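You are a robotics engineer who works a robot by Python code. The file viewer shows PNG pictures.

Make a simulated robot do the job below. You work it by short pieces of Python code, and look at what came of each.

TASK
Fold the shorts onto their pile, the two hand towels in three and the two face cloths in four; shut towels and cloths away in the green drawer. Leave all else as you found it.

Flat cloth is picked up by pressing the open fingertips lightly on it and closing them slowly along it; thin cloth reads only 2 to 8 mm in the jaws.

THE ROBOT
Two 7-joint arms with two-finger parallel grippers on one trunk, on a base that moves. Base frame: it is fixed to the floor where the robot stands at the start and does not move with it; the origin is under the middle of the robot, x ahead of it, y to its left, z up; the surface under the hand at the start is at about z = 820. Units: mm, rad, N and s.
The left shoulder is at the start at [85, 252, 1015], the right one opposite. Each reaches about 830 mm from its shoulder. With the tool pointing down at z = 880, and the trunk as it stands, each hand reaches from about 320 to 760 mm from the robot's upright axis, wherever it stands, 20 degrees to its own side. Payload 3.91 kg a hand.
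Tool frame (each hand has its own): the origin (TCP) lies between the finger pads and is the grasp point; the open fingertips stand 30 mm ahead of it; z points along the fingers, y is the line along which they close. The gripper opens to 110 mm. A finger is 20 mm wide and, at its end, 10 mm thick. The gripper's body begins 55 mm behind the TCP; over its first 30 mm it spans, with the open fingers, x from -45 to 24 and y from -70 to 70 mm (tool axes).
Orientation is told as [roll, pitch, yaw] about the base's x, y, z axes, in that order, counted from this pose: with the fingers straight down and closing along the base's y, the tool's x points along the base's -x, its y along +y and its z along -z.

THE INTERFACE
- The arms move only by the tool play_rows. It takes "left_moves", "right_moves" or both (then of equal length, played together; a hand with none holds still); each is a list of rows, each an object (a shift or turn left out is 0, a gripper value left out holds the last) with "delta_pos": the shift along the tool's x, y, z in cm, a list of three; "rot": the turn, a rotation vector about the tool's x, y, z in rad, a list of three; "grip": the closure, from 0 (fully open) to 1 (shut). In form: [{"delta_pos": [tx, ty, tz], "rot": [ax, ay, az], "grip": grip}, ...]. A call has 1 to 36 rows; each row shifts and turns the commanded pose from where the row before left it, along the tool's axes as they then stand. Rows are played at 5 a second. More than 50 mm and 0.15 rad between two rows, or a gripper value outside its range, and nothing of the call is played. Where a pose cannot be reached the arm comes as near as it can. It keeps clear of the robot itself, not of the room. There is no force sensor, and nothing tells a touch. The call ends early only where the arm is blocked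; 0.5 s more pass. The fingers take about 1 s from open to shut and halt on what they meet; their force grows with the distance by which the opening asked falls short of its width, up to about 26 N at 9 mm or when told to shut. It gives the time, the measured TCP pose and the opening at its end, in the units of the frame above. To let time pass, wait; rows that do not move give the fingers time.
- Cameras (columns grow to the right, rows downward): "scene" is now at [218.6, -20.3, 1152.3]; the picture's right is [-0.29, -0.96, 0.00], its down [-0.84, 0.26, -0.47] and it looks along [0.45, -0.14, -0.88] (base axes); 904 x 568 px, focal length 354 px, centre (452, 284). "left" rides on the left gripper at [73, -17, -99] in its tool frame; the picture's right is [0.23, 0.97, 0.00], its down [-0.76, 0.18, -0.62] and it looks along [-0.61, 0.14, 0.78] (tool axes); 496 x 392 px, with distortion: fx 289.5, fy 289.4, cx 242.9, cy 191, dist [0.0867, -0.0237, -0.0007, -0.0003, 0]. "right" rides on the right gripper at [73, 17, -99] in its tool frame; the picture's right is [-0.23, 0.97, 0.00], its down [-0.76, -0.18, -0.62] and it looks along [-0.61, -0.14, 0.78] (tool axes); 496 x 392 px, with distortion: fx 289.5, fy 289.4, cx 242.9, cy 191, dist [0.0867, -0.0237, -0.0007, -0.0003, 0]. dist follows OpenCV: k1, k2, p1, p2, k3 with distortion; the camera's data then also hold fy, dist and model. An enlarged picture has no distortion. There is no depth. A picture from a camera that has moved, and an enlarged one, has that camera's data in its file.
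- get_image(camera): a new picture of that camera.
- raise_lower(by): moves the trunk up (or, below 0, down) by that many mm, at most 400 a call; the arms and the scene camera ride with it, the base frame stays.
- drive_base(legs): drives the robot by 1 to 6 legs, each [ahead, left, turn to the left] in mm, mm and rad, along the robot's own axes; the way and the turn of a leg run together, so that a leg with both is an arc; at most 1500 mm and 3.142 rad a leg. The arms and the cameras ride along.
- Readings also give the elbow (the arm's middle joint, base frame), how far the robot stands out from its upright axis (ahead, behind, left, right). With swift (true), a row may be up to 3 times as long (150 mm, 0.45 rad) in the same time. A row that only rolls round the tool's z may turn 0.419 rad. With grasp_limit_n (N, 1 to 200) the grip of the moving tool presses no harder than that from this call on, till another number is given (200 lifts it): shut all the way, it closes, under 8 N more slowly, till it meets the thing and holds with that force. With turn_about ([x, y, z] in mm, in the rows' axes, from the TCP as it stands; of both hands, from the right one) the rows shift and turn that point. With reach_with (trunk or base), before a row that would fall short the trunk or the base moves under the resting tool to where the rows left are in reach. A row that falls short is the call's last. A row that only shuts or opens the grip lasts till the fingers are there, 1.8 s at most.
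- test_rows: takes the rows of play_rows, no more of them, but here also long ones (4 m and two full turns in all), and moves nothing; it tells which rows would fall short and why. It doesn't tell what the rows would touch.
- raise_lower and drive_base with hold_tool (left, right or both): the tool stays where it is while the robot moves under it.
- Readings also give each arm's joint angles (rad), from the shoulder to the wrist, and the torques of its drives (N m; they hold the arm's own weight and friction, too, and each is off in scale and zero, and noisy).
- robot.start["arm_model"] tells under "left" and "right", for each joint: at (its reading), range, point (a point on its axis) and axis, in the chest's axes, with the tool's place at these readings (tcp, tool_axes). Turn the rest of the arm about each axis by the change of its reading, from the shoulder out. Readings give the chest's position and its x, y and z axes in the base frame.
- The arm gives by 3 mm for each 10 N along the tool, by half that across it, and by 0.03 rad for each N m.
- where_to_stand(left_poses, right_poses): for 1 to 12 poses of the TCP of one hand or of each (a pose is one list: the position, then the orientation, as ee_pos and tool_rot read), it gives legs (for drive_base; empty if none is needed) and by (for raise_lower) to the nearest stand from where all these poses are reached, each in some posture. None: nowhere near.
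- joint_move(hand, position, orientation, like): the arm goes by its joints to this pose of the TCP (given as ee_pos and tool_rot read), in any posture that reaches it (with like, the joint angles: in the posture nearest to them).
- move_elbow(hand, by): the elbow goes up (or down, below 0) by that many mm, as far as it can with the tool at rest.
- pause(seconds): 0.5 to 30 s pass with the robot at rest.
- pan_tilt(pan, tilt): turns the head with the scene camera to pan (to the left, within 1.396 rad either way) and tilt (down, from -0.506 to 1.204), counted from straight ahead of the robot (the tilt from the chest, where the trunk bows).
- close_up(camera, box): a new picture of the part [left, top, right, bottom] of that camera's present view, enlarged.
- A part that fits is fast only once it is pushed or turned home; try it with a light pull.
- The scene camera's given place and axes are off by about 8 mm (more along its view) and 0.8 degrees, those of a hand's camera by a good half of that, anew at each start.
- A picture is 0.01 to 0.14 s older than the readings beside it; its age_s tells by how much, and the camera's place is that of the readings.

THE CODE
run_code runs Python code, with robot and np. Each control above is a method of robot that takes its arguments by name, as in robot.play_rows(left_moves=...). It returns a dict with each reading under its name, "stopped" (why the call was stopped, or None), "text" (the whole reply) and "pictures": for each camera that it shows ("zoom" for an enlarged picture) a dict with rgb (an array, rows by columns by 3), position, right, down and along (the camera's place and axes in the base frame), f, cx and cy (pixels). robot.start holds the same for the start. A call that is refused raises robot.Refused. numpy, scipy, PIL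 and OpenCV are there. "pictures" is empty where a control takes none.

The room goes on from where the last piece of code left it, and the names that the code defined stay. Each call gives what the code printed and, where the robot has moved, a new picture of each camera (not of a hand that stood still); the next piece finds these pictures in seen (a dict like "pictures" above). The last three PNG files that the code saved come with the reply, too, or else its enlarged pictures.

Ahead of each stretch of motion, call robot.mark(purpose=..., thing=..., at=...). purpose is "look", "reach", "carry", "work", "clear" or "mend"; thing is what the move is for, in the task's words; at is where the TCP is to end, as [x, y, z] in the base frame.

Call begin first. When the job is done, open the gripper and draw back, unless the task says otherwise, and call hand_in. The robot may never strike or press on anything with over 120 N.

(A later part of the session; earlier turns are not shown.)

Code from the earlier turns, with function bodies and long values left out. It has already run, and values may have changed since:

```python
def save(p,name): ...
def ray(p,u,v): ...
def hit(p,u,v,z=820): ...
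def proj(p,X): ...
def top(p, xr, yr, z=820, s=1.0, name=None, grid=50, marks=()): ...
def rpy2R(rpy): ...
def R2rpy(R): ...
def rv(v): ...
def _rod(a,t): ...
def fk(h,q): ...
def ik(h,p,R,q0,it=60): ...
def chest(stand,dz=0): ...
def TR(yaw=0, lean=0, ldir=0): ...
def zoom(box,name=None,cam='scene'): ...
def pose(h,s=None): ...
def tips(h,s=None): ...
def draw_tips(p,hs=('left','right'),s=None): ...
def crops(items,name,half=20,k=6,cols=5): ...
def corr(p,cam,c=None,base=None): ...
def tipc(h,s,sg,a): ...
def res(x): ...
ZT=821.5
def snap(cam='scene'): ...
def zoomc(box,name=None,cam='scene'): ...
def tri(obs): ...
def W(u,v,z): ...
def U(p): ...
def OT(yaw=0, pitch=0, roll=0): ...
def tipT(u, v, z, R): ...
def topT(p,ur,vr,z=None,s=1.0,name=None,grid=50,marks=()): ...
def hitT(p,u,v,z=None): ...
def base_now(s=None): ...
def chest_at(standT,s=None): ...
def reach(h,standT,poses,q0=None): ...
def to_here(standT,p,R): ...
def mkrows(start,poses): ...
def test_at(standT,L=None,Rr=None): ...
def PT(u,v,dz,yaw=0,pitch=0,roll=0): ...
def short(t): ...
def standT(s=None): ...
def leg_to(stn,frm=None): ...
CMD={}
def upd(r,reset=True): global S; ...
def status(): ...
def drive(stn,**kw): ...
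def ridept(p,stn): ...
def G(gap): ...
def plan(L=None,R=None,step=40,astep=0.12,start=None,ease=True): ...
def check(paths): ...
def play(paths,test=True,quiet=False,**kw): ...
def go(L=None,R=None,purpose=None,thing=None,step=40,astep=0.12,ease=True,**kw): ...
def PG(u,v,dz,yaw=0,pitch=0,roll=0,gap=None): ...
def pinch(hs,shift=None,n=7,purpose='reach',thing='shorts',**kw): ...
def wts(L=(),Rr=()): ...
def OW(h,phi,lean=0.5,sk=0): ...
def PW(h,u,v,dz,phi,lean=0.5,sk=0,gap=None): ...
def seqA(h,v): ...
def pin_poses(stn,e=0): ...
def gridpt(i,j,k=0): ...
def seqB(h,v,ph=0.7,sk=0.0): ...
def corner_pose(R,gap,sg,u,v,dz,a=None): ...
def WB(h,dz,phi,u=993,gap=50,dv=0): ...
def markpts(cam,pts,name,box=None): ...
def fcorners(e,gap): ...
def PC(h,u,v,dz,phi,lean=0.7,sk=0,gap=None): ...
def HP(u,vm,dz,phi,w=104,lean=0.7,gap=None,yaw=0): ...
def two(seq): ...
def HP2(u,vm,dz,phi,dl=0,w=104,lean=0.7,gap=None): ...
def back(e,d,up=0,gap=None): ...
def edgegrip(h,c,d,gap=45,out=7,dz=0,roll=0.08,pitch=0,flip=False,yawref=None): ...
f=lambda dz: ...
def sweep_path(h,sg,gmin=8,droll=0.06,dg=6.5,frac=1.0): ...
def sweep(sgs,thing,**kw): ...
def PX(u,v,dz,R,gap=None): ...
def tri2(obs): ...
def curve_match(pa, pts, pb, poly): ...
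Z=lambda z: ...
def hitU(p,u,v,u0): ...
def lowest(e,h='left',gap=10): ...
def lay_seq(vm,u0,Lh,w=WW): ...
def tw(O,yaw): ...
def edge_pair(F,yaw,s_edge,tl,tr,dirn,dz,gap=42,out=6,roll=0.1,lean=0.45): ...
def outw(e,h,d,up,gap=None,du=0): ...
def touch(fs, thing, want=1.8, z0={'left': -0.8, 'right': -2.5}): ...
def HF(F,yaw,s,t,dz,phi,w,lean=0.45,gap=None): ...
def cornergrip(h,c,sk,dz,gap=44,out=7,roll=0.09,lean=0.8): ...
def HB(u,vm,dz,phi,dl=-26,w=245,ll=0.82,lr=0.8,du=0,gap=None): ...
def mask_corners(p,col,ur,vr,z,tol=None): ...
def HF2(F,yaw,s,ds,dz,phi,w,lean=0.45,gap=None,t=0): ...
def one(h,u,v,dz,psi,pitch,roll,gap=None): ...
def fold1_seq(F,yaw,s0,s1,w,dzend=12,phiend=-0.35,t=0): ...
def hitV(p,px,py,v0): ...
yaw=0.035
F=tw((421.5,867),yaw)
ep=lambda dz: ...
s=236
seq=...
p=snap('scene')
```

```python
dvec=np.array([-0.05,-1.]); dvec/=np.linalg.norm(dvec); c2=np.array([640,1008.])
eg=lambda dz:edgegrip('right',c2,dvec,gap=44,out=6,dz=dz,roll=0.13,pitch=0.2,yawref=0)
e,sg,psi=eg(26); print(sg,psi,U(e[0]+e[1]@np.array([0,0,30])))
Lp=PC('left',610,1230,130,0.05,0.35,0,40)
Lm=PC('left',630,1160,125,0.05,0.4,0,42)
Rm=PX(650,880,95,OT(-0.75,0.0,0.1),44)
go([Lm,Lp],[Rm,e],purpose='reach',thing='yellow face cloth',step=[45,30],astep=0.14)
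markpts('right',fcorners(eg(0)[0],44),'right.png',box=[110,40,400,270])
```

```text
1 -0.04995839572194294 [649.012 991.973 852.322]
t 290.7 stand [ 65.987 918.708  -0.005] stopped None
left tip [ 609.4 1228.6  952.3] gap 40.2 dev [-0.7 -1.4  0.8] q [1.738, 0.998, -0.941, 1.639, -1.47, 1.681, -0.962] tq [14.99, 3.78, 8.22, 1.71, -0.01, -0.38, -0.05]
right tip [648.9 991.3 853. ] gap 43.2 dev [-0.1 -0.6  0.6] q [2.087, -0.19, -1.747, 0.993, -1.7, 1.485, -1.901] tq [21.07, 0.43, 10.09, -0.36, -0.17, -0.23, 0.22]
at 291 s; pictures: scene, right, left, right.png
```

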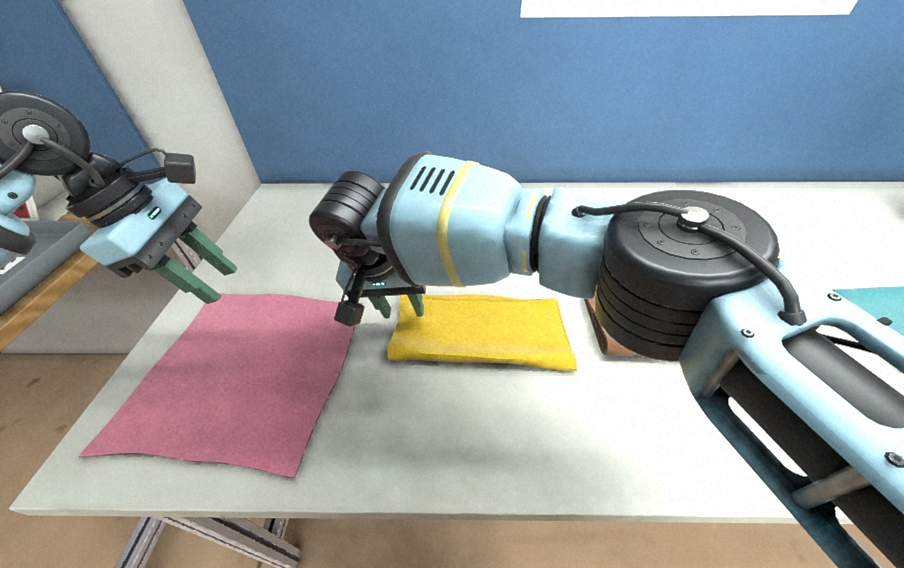

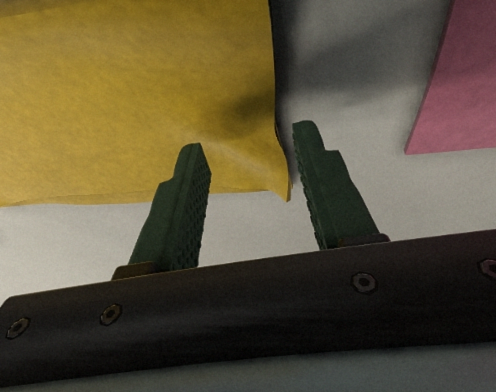

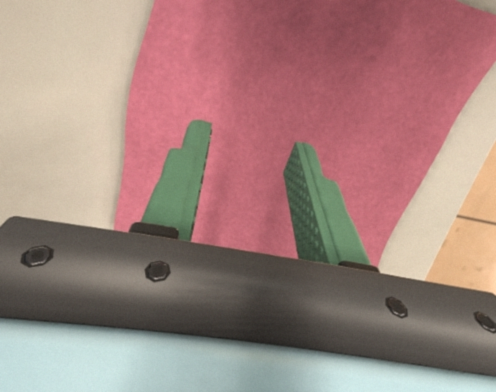

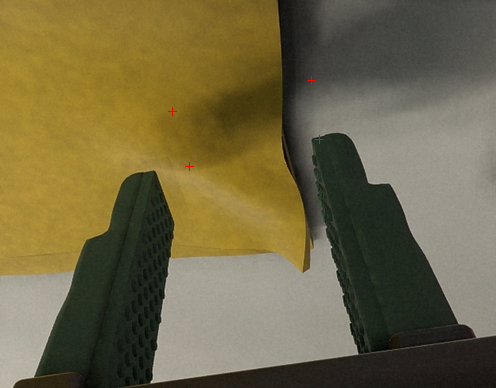

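```python
c2=np.array([633,1008.5])
touch({'right':lambda dz:eg(dz)[0]},'yellow face cloth',z0={'right':-2.5})
sweep({'right':sg},'yellow face cloth',dg=8)
zoom([360,270,610,400],'z.png'); zoom([110,40,400,270],'right.png','right')
```

```text
give {'right': np.float64(2.324219326979687)}
{'right': -2.5}
t 298.5 stand [ 65.987 918.708  -0.005] stopped None
left tip [ 609.4 1228.5  952.2] gap 40.2 dev [-0.7 -1.5  0.7] q [1.738, 0.998, -0.942, 1.639, -1.47, 1.679, -0.962] tq [14.93, 3.62, 8.14, 1.87, 0.12, -0.43, -0.04]
right tip [640.4 974.8 827.6] gap 7.2 dev [-0.8  0.1  1.6] q [2.061, -0.173, -1.796, 1.042, -1.726, 1.492, -1.871] tq [19.74, 0.28, 9.33, -0.6, 0.02, 0.03, 0.15]
at 299 s; pictures: scene, right, z.png, right.png
```

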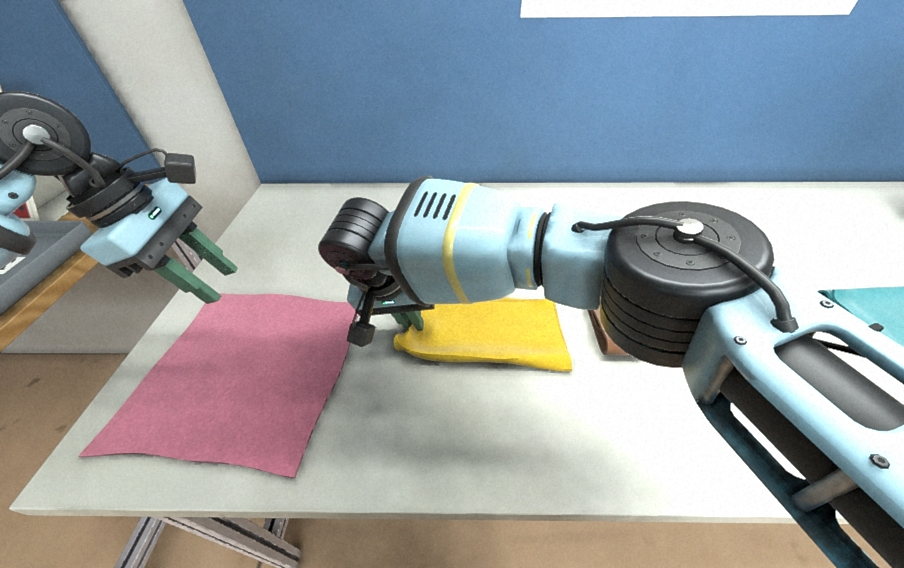

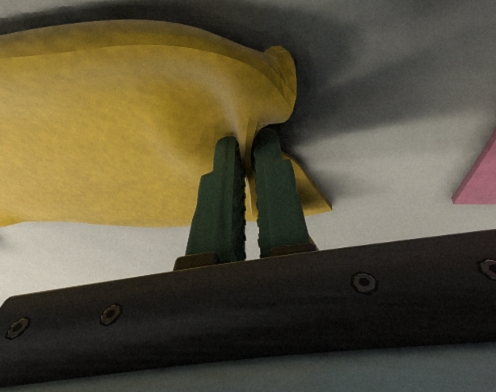

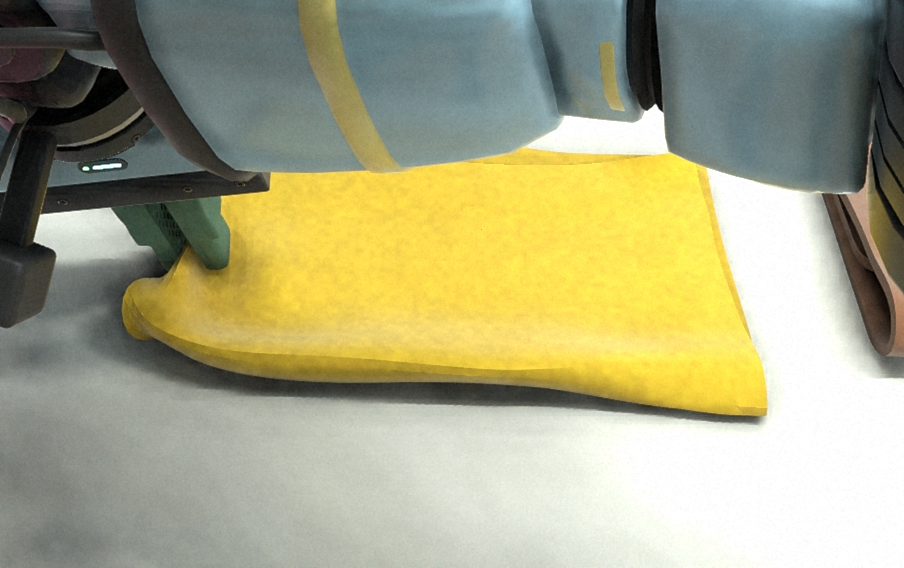

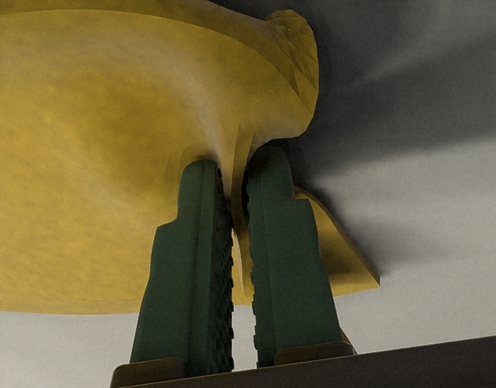

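```python
p=snap('scene'); print(mask_corners(p,'yellow',(480,760),(660,1100),ZT+4))
g0=np.array([641,974.7]); g1=np.array([630,776.])
def arc2(g0,g1,psi,dzend=22,rollend=0.45,pitch=0.2,hk=1.0,sgn=1):
    m=(g0+g1)/2; r=(g1-g0)/2; rr=np.linalg.norm(r)*hk
    pts=[(-0.92,0.32*rr,-0.05),(-0.6,0.68*rr,0.05),(-0.08,0.88*rr,0.2),(0.42,0.76*rr,0.33),(0.78,0.48*rr,rollend),(1,dzend,rollend)]
    return [PX(*(m+k*r),dz,OT(psi,pitch,sgn*ro)) for k,dz,ro in pts]
A=arc2(g0,g1,psi)
go(R=A[:3],purpose='work',thing='yellow face cloth',step=[20,26,28])
zoom([360,240,610,400],'z.png')
a=snap('left'); save(a,'left.png')
```

```text
{'NL': array([ 593. , 1007.5]), 'NR': array([556.5, 740.5]), 'FL': array([760. , 929.5]), 'FR': array([695.5, 740.5])}
t 300.4 stand [ 65.987 918.708  -0.005] stopped None
left tip [ 609.5 1228.7  952.1] gap 40.2 dev [-0.6 -1.3  0.6] q [1.738, 0.998, -0.942, 1.639, -1.47, 1.679, -0.962] tq [15.61, 3.16, 8.12, 2.04, 0.06, -0.31, -0.05]
right tip [635.5 882.9 909.8] gap 6.3 dev [-0.6 -0.3  0.7] q [2.142, 0.387, -1.621, 1.621, -1.656, 1.299, -1.82] tq [20.51, -0.25, 12.53, -0.47, 0.08, -0.42, 0.11]
at 301 s; pictures: scene, right, z.png, left.png
```

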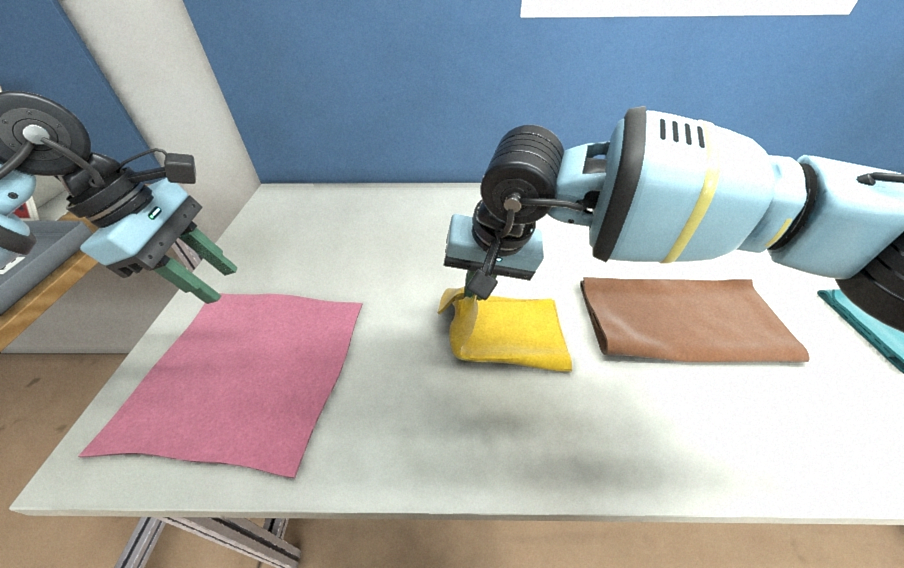

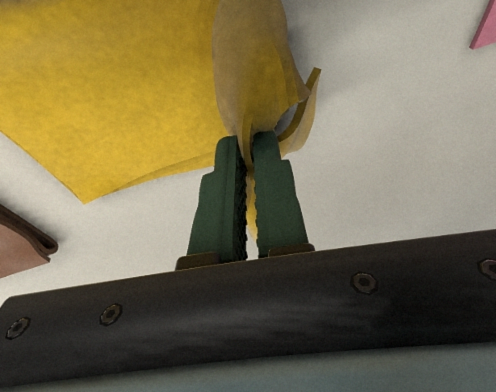

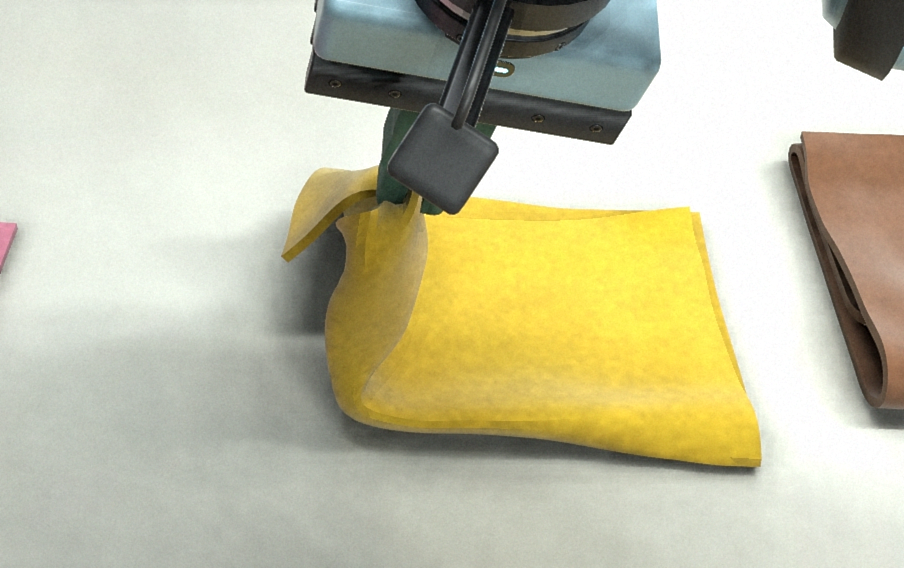

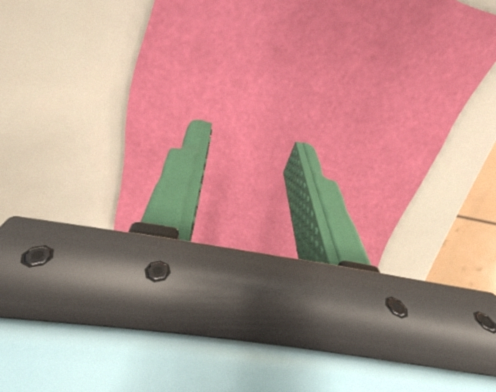

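```python
A=arc2(g0,np.array([631,779.]),psi,dzend=25,rollend=0.55)
print([lowest(e,'right',8) for e in A[3:]])
go(R=A[3:],purpose='work',thing='yellow face cloth',step=[26,22,14])
zoom([430,260,620,390],'z.png')
p=snap('scene'); topT(p,(500,760),(660,960),z=ZT+12,s=2.5,name='t.png')
```

```text
[array([ 68.7, 126.1, 163.9, 213.4]), array([ 39.1,  77.4, 129.3, 165.8]), array([ 17. ,  55.4, 107.3, 143.8])]
t 302.9 stand [ 65.987 918.708  -0.005] stopped None
left tip [ 609.5 1228.6  952.1] gap 40.2 dev [-0.6 -1.4  0.6] q [1.737, 0.998, -0.942, 1.639, -1.47, 1.679, -0.962] tq [15.71, 3.78, 8.56, 1.99, 0.1, -0.3, -0.01]
right tip [631.  778.6 846.6] gap 5.1 dev [ 0.  -0.4  0.1] q [1.887, 0.831, -1.553, 1.782, -1.585, 0.909, -2.135] tq [18.0, 1.41, 12.34, 1.69, 0.06, -0.85, 0.24]
at 303 s; pictures: scene, right, z.png, t.png
```

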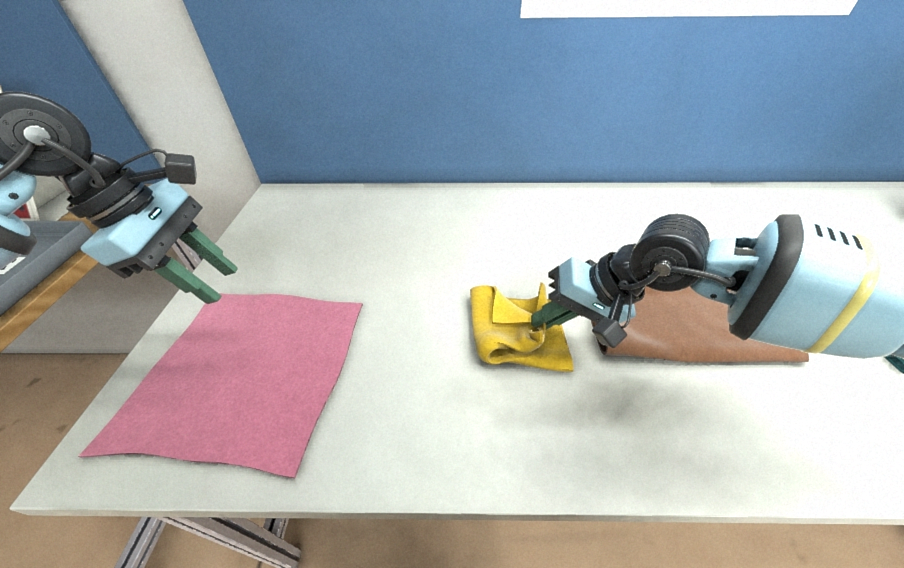

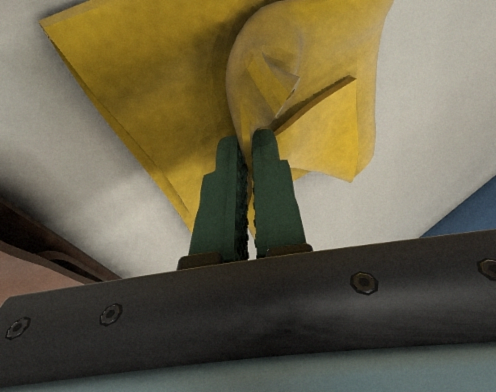

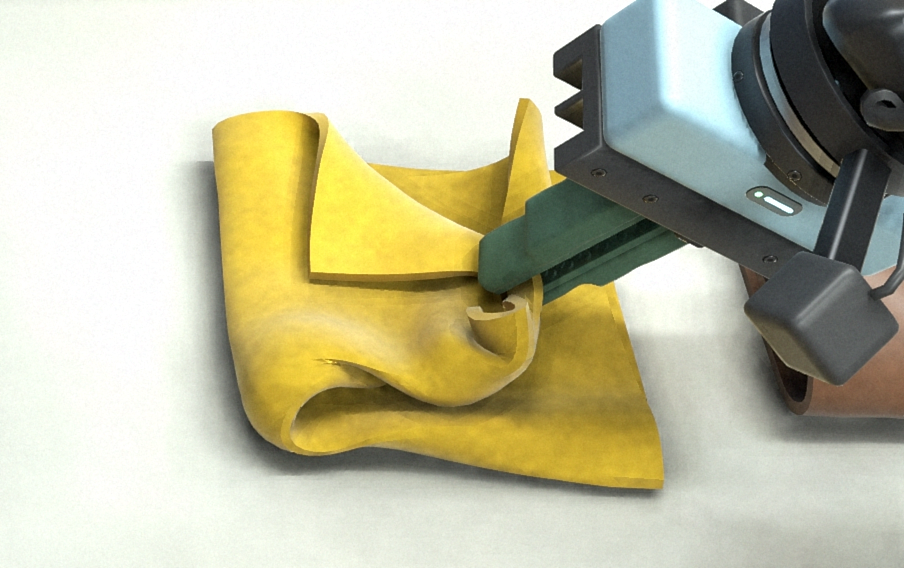

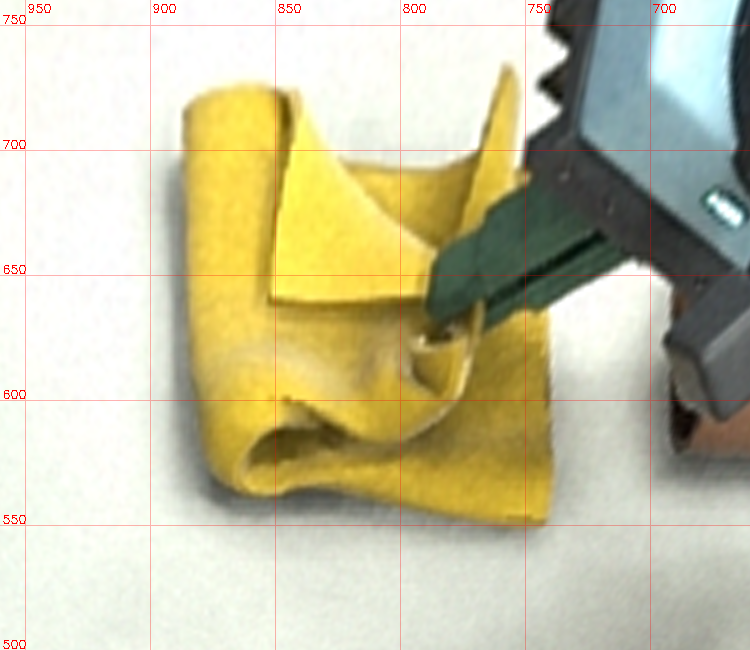

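```python
seq=[PX(632,764,25,OT(psi,0.2,0.3),28),PX(636,738,28,OT(psi,0.2,0.2),34),PX(636,726,55,OT(psi,0.2,0.2),38),PX(625,690,115,OT(psi-0.4,0.1,0.25),42)]
print([lowest(e,'right',30) for e in seq])
go(R=seq,purpose='clear',thing='yellow face cloth',step=[7,10,22,35])
zoom([430,260,620,390],'z.png')
p=snap('scene'); topT(p,(500,760),(660,960),z=ZT+12,s=2.5,name='t.png')
```

```text
[array([ 16.3,  79.3, 115. , 166. ]), array([ 21.5,  91.1, 119.1, 174.3]), array([ 48.5, 118.1, 146.1, 201.3]), array([108.3, 177.3, 214.5, 262.1])]
t 305.7 stand [ 65.987 918.708  -0.005] stopped None
left tip [ 609.6 1228.5  952. ] gap 40.2 dev [-0.5 -1.5  0.5] q [1.737, 0.998, -0.942, 1.639, -1.47, 1.679, -0.962] tq [15.19, 3.66, 8.47, 2.14, 0.1, -0.38, -0.06]
right tip [624.5 689.1 936.7] gap 41.7 dev [-0.6 -0.9  0.2] q [2.162, 0.887, -1.567, 1.81, -1.553, 1.358, -1.747] tq [18.15, -0.94, 12.08, -0.43, -0.02, -0.5, 0.18]
at 306 s; pictures: scene, right, z.png, t.png
```

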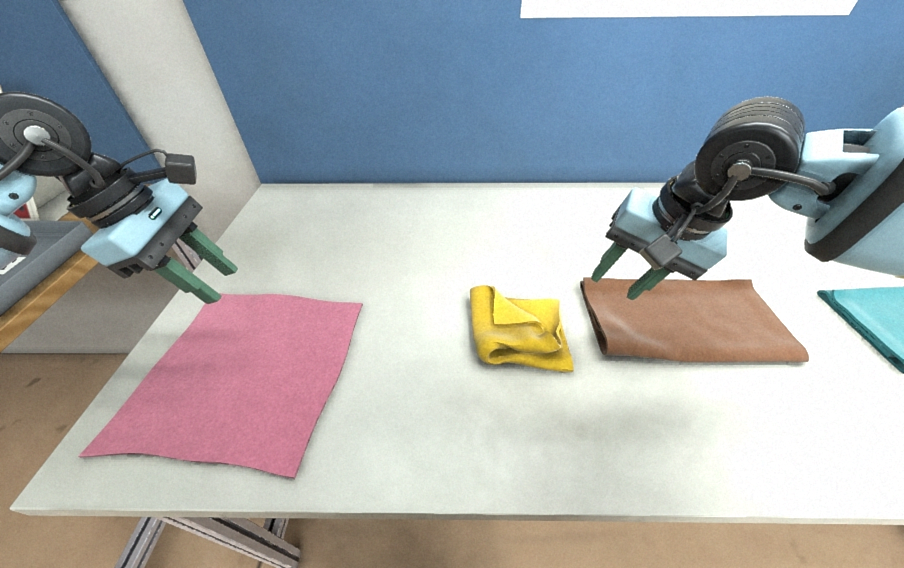

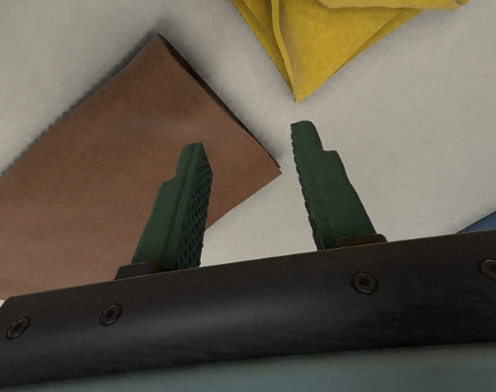

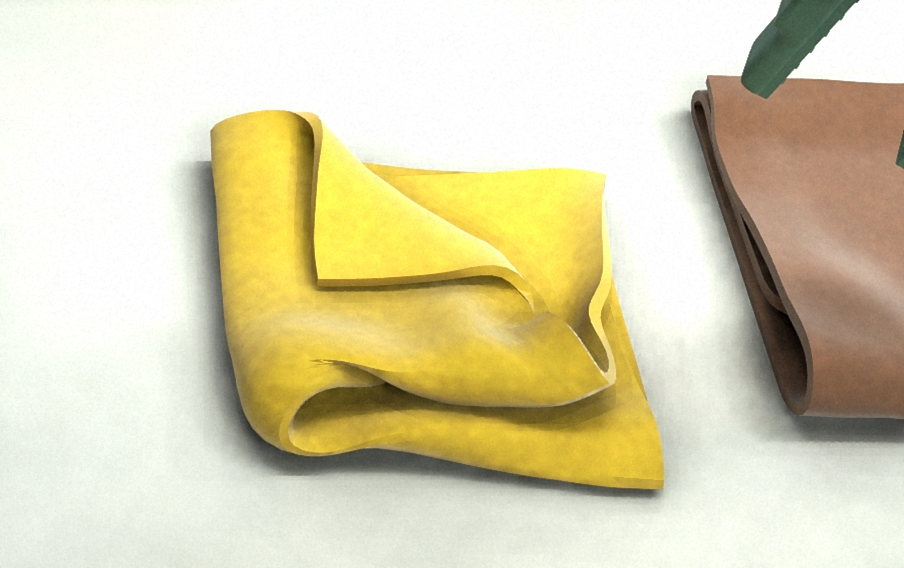

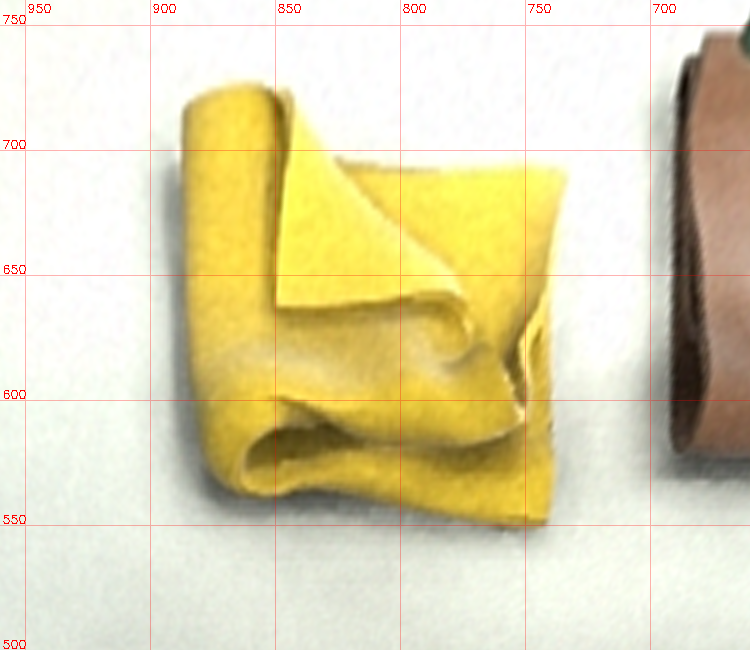

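```python
zs=zoomc([430,260,620,390],None)
for z in(20,26,32,38): print(z,hitT(zs,318,283,ZT+z).round(1))
PSI=-1.07
e=PX(615,868,68,OT(PSI,0.25,0),24)
go(R=[PX(618,790,110,OT(-0.8,0.2,0.1),32),e],purpose='mend',thing='yellow face cloth',step=[40,25])
zr=zoomc([100,20,420,273],'right.png','right')
```

```text
20 [628.5 850.1 841.5]
26 [623.7 850.9 847.5]
32 [618.9 851.7 853.5]
38 [614.1 852.5 859.5]
t 308.0 stand [ 65.987 918.708  -0.005] stopped None
left tip [ 609.6 1228.3  952.3] gap 40.2 dev [-0.5 -1.7  0.8] q [1.738, 0.998, -0.942, 1.639, -1.47, 1.679, -0.962] tq [14.84, 4.14, 8.19, 1.67, 0.1, -0.44, -0.04]
right tip [614.6 866.9 889.2] gap 24.9 dev [-0.5 -1.  -0.3] q [2.168, 0.18, -1.712, 1.471, -1.649, 1.634, -0.789] tq [20.99, 0.26, 11.87, -0.57, -0.25, -0.14, 0.18]
at 308 s; pictures: scene, right, right.png
```

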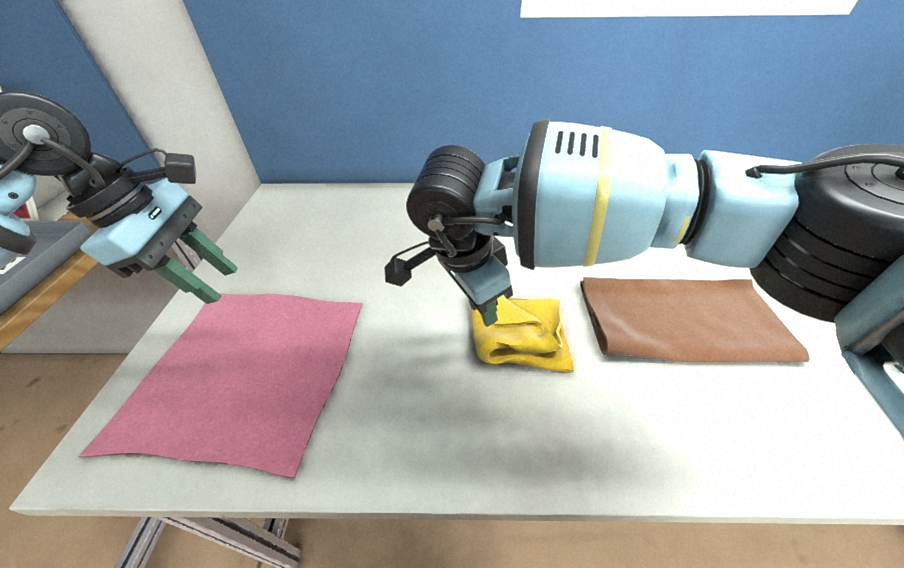

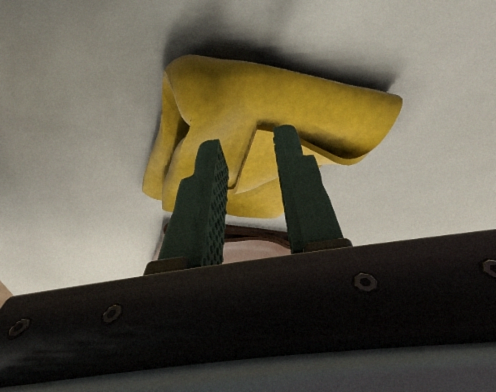

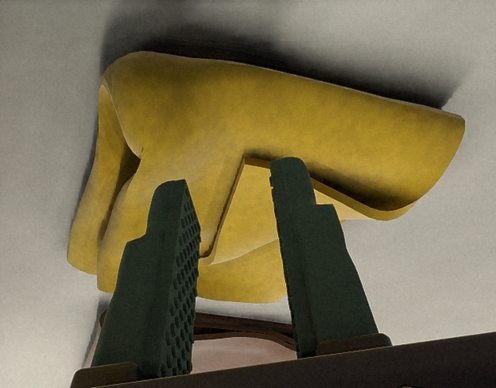

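```python
print(tri2([(zs,318,279),(zr,246,163)]))  # corner, upper face
print(tri2([(zs,318,285),(zr,245,155)]))  # corner, lower face
print('far spine end top',tri2([(zs,214,128),(zr,464,120)]))
print('far loop',tri2([(zs,318,115),(zr,386,219)]))
print('near-right base',tri2([(zs,662,485),(zr,69,262)]))
print('near loop',tri2([(zs,515,270),(zr,206,260)]))
zr2=zoomc([220,90,330,177],'right.png','right')
```

```text
(array([625.7, 850.1, 850.3]), [array([ 2.3, -5. ]), array([-2.9, -4.6])])
(array([626. , 849.9, 845.7]), [array([ 1.8, -3.7]), array([-2.1, -3.5])])
far spine end top (array([704.2, 886.1, 846.2]), [array([ 0.1, -2.1]), array([-1.9, -1.8])])
far loop (array([687.5, 847.8, 868.7]), [array([-0.4,  1. ]), array([0.4, 0.3])])
near-right base (array([556. , 737.8, 828. ]), [array([ 3.1, -6.4]), array([-2.6, -3.6])])
near loop (array([628.4, 779.9, 849.1]), [array([-0.6,  0.8]), array([0.2, 0.3])])
at 308 s; pictures: right.png
```

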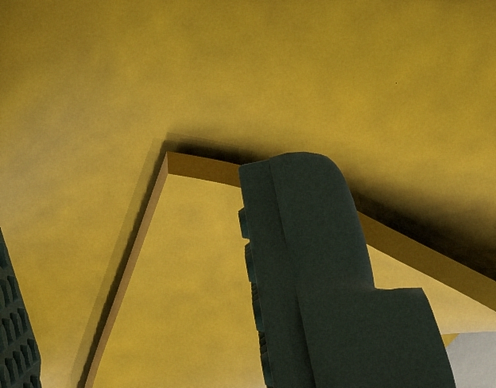

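```python
Rd=OT(-0.85,0.05,0.15)
go(R=[PX(631,844,44,Rd,46),PX(633,842.5,21,Rd,46)],purpose='mend',thing='yellow face cloth',step=[20,11],quiet=True)
zoom([130,40,400,253],'right0.png','right')
pinch(['right'],n=6,purpose='mend',thing='yellow face cloth')
zoom([130,40,400,253],'right.png','right'); zoom([430,260,620,390],'z.png')
```

```text
t 317.2 stand [ 65.987 918.708  -0.005] stopped None
left tip [ 609.6 1228.5  952.1] gap 40.2 dev [-0.5 -1.5  0.6] q [1.738, 0.998, -0.942, 1.639, -1.47, 1.679, -0.962] tq [15.39, 3.83, 7.98, 1.96, 0.09, -0.36, 0.02]
right tip [632.4 841.7 842.6] gap 2.7 dev [-0.7 -0.8  0.1] q [2.042, 0.407, -1.669, 1.588, -1.724, 1.347, -1.087] tq [20.89, -0.21, 12.43, 0.36, 0.03, -0.3, 0.14]
at 317 s; pictures: scene, right, right0.png, right.png, z.png
```

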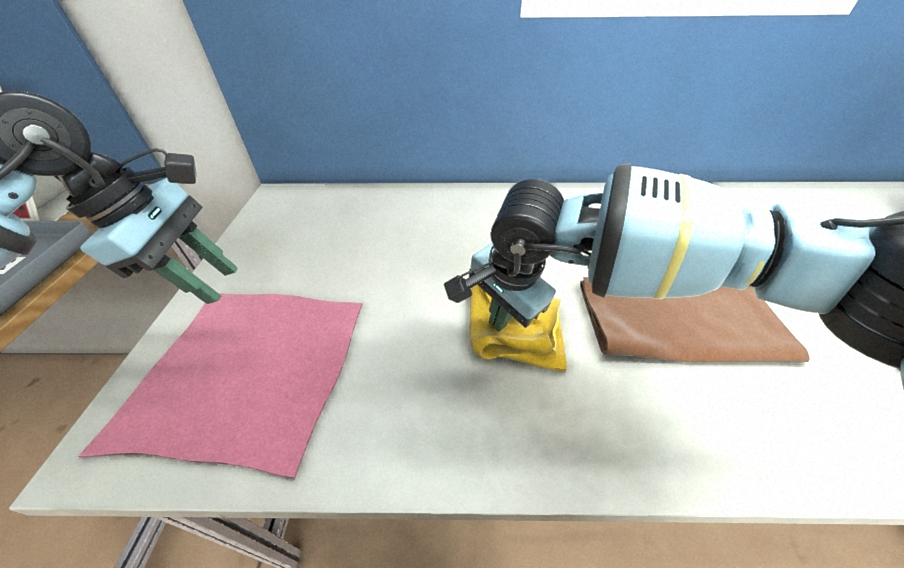

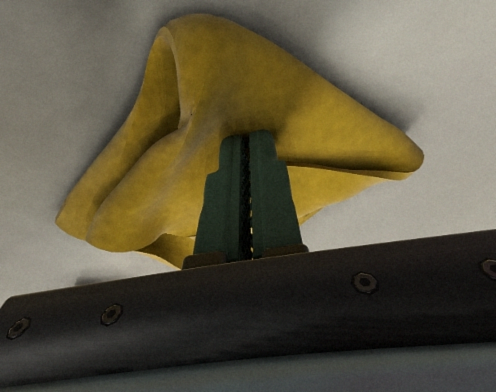

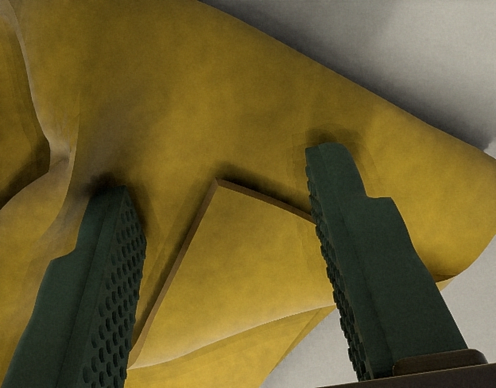

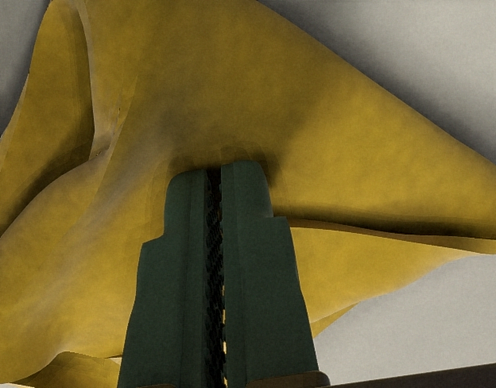

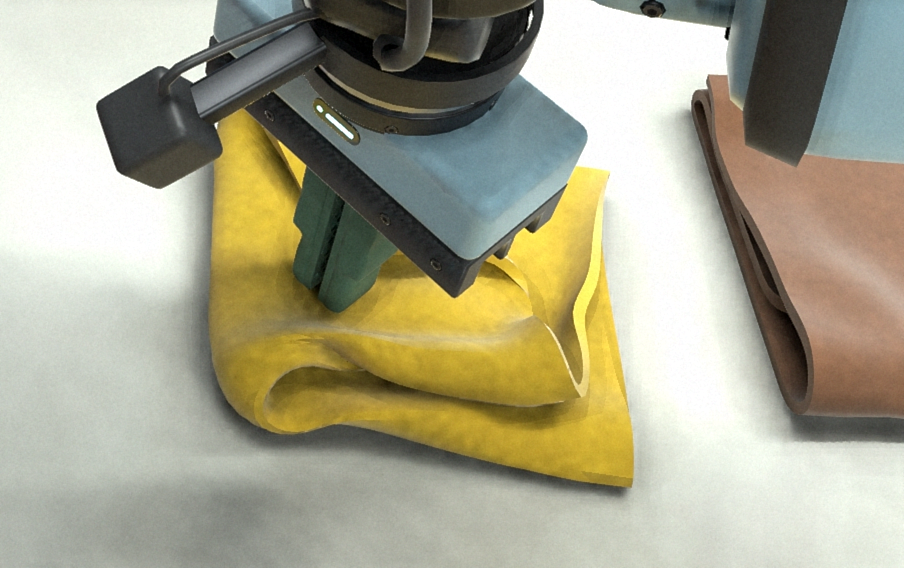

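```python
a0=np.array([633,842.5]); a1=np.array([672,754.])
seq=[PX(*(a0+(a1-a0)*k),dz,OT(-0.85,pt,0.15*(1-k))) for k,dz,pt in((0.07,42,0.05),(0.28,60,-0.05),(0.55,62,-0.2),(0.82,48,-0.35),(1,28,-0.45))]
go(R=seq,purpose='mend',thing='yellow face cloth',step=[14,18,18,16,12])
zoom([430,260,620,390],'z.png')
```

```text
t 319.9 stand [ 65.987 918.708  -0.005] stopped None
left tip [ 609.4 1228.5  952.3] gap 40.2 dev [-0.7 -1.5  0.8] q [1.738, 0.998, -0.942, 1.639, -1.47, 1.679, -0.962] tq [15.36, 3.26, 8.37, 2.52, 0.08, -0.33, -0.07]
right tip [671.8 753.6 849.8] gap 2.7 dev [-0.2 -0.4  0.3] q [1.946, 0.412, -1.504, 0.932, -1.234, 1.602, -1.778] tq [23.01, 0.27, 9.19, 0.95, 0.43, 0.07, 0.2]
at 320 s; pictures: scene, right, z.png
```

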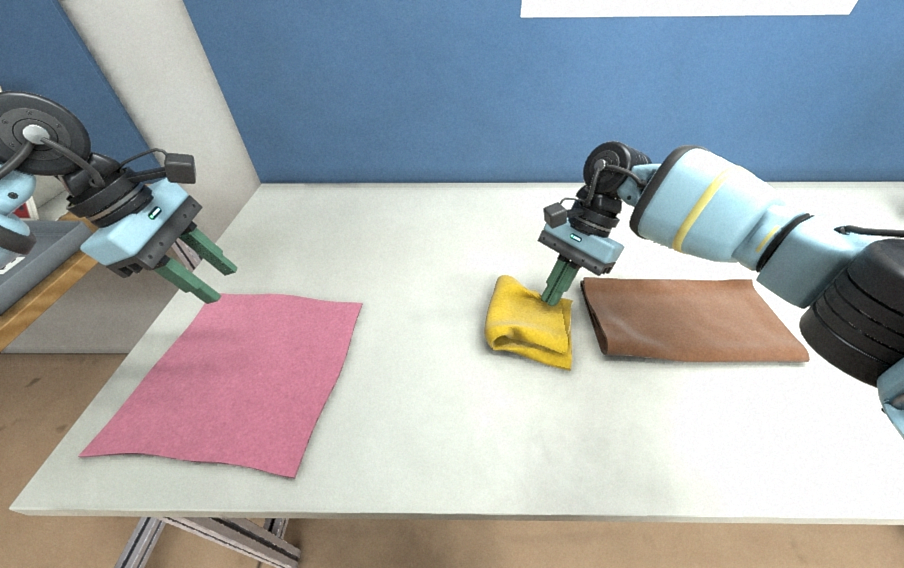

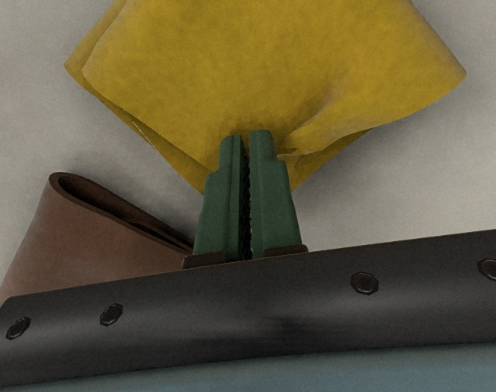

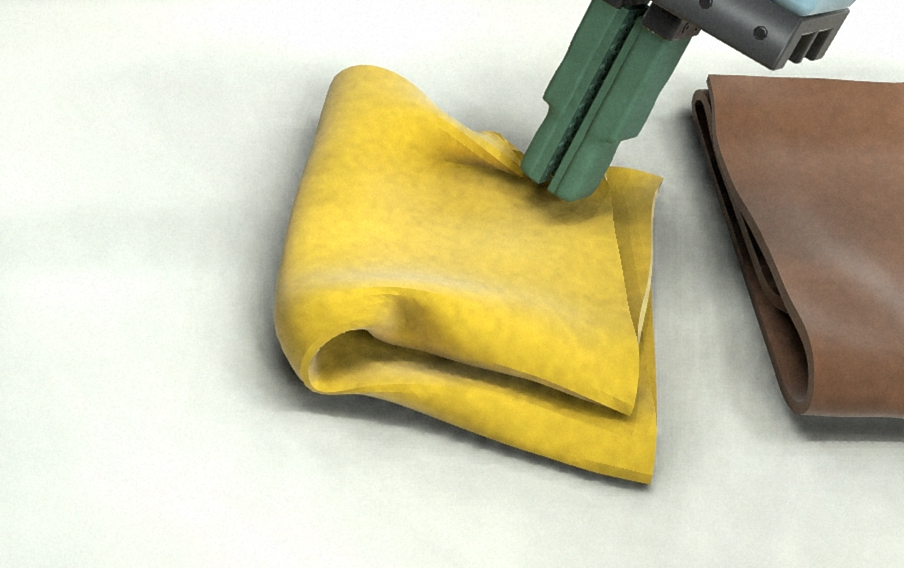

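```python
zoom([170,80,350,222],'right0.png','right')
seq=[PX(673,752,30,OT(-0.85,-0.4,0),26),PX(678,745,52,OT(-0.9,-0.25,0.05),36),PX(640,745,110,OT(-1.2,-0.2,0.1),40)]
go(R=seq,purpose='clear',thing='yellow face cloth',step=[7,16,35])
zoom([440,255,630,385],'z.png')
p=snap('scene'); topT(p,(500,780),(660,960),z=ZT+14,s=2.5,name='t.png')
```

```text
t 321.9 stand [ 65.987 918.708  -0.005] stopped None
left tip [ 609.5 1228.5  951.8] gap 40.2 dev [-0.6 -1.5  0.3] q [1.733, 0.998, -0.944, 1.639, -1.471, 1.676, -0.963] tq [15.09, 3.59, 8.36, 1.92, 0.13, -0.32, -0.05]
right tip [639.6 744.8 931.3] gap 39.3 dev [-0.6 -0.1 -0.2] q [2.129, 0.672, -1.543, 1.562, -1.412, 1.445, -1.065] tq [21.03, -0.34, 12.7, -0.59, 0.35, -0.29, 0.16]
at 322 s; pictures: scene, right, right0.png, z.png, t.png
```

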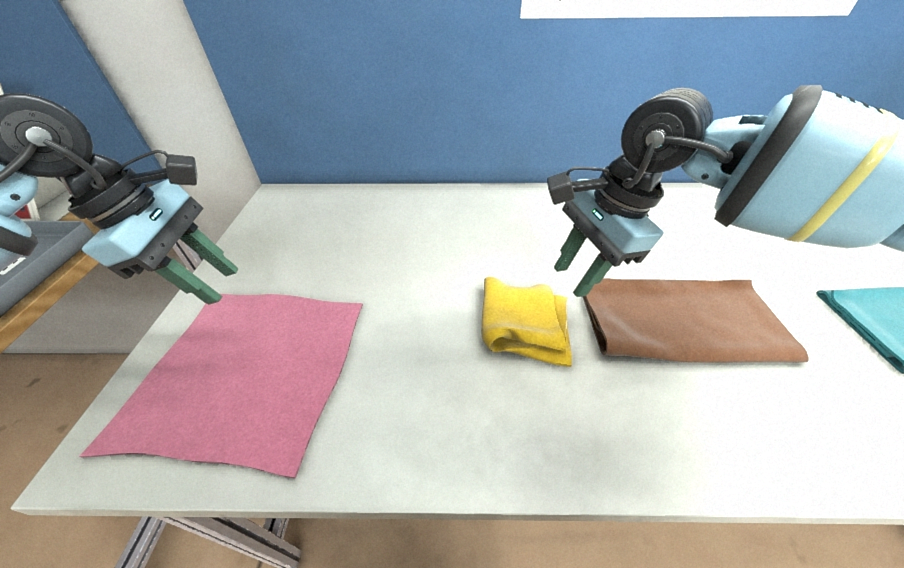

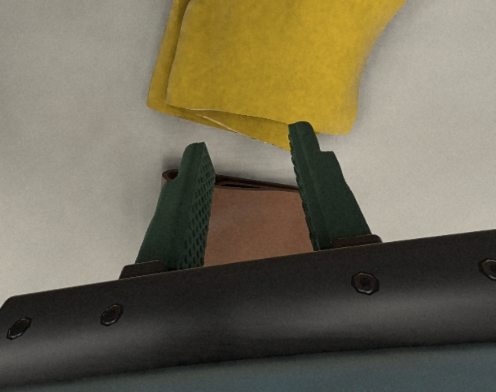

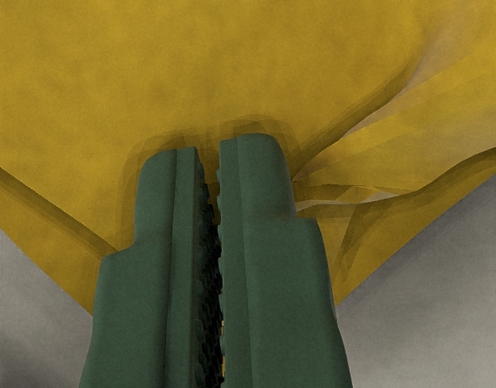

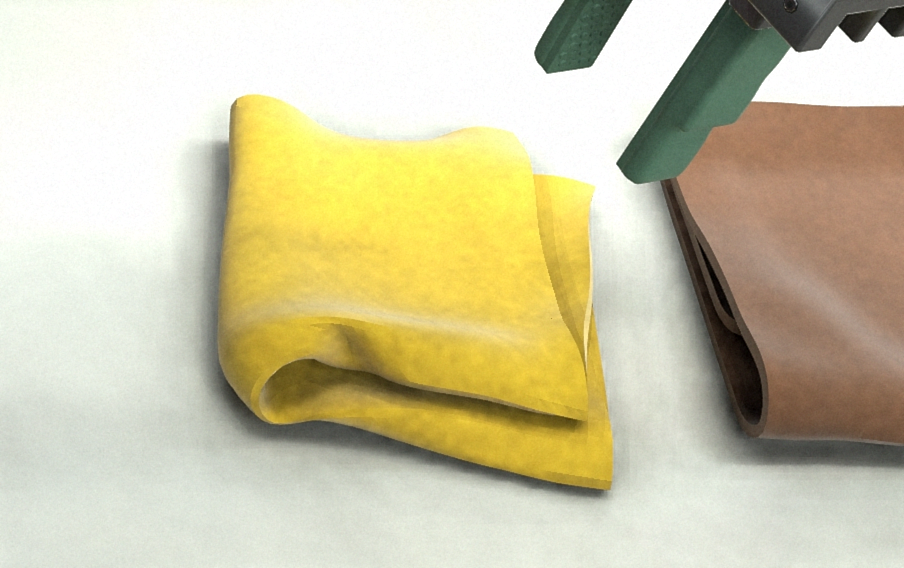

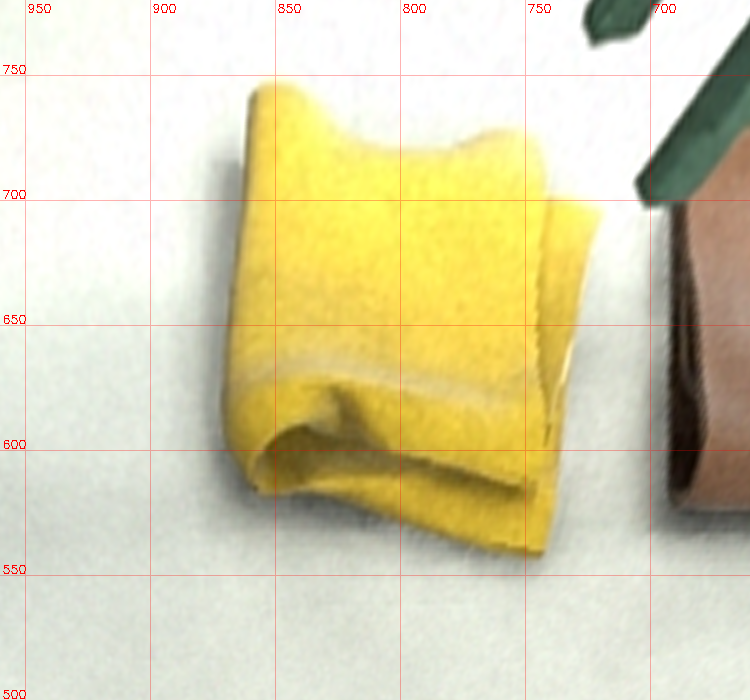

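```python
zr=zoomc([250,20,410,146],'right.png','right')
zs=zoomc([505,265,585,315],'z.png')
```

```text
at 322 s; pictures: right.png, z.png
```

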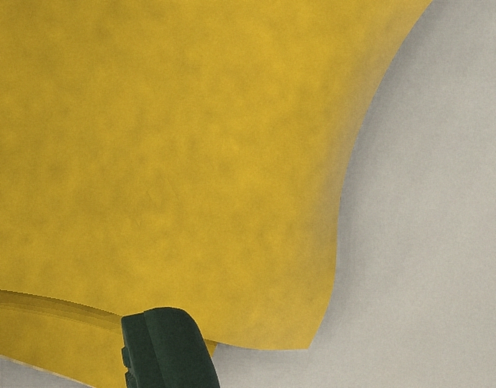

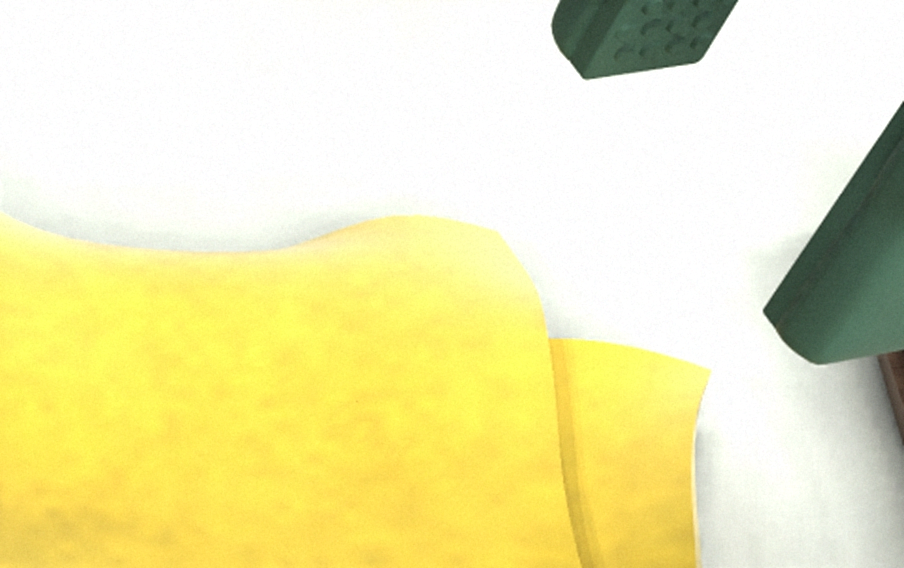

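```python
p=snap('scene'); print(mask_corners(p,'pink',(380,760),(1040,1420),ZT+3))
stn=(58,1226,0)
Fp=tw((422,1228),0.0)
e0,_=edge_pair(Fp,0,0,119,-119,1,0,gap=40,roll=0.07)
seq=[HF(Fp,0,40,0,60,0.05,250),e0]+fold1_seq(Fp,0,30,245,222)+[HF(Fp,0,290,0,20,-0.05,226),HF(Fp,0,295,0,50,0.05,240)]
t=test_at(stn,*two(seq)); print(t)
if 'every row' in t:
    robot.mark(purpose='reach',thing='pink face cloth',at=ridept(CMD['left'][0],stn).tolist())
    drive(stn)
    p=snap('scene'); topT(p,(380,760),(1020,1440),z=ZT+3,s=2,name='t.png')
    print(mask_corners(p,'pink',(380,760),(1040,1420),ZT+3))
```

```text
{'NL': array([ 432.5, 1384. ]), 'NR': array([ 410. , 1104.5]), 'FL': array([ 712.5, 1336. ]), 'FR': array([ 690. , 1079.5])}
every row is in reach
t 325.1 stand [  60.523 1219.653    0.004] stopped None
left tip [ 600.9 1532.9  952. ] gap 40.2 dev [0. 0. 0.] q [1.733, 1.0, -0.942, 1.639, -1.471, 1.676, -0.963] tq [15.55, 3.53, 8.4, 1.88, 0.1, -0.32, -0.06]
right tip [ 631.5 1048.3  931.2] gap 39.3 dev [0. 0. 0.] q [2.128, 0.672, -1.543, 1.56, -1.408, 1.449, -1.07] tq [19.95, -0.06, 12.89, -0.12, 0.27, -0.49, 0.15]
{'NL': array([ 432.5, 1383.5]), 'NR': array([ 411., 1105.]), 'FL': array([ 714. , 1355.5]), 'FR': array([ 690. , 1078.5])}
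at 325 s; pictures: scene, right, left, t.png
```

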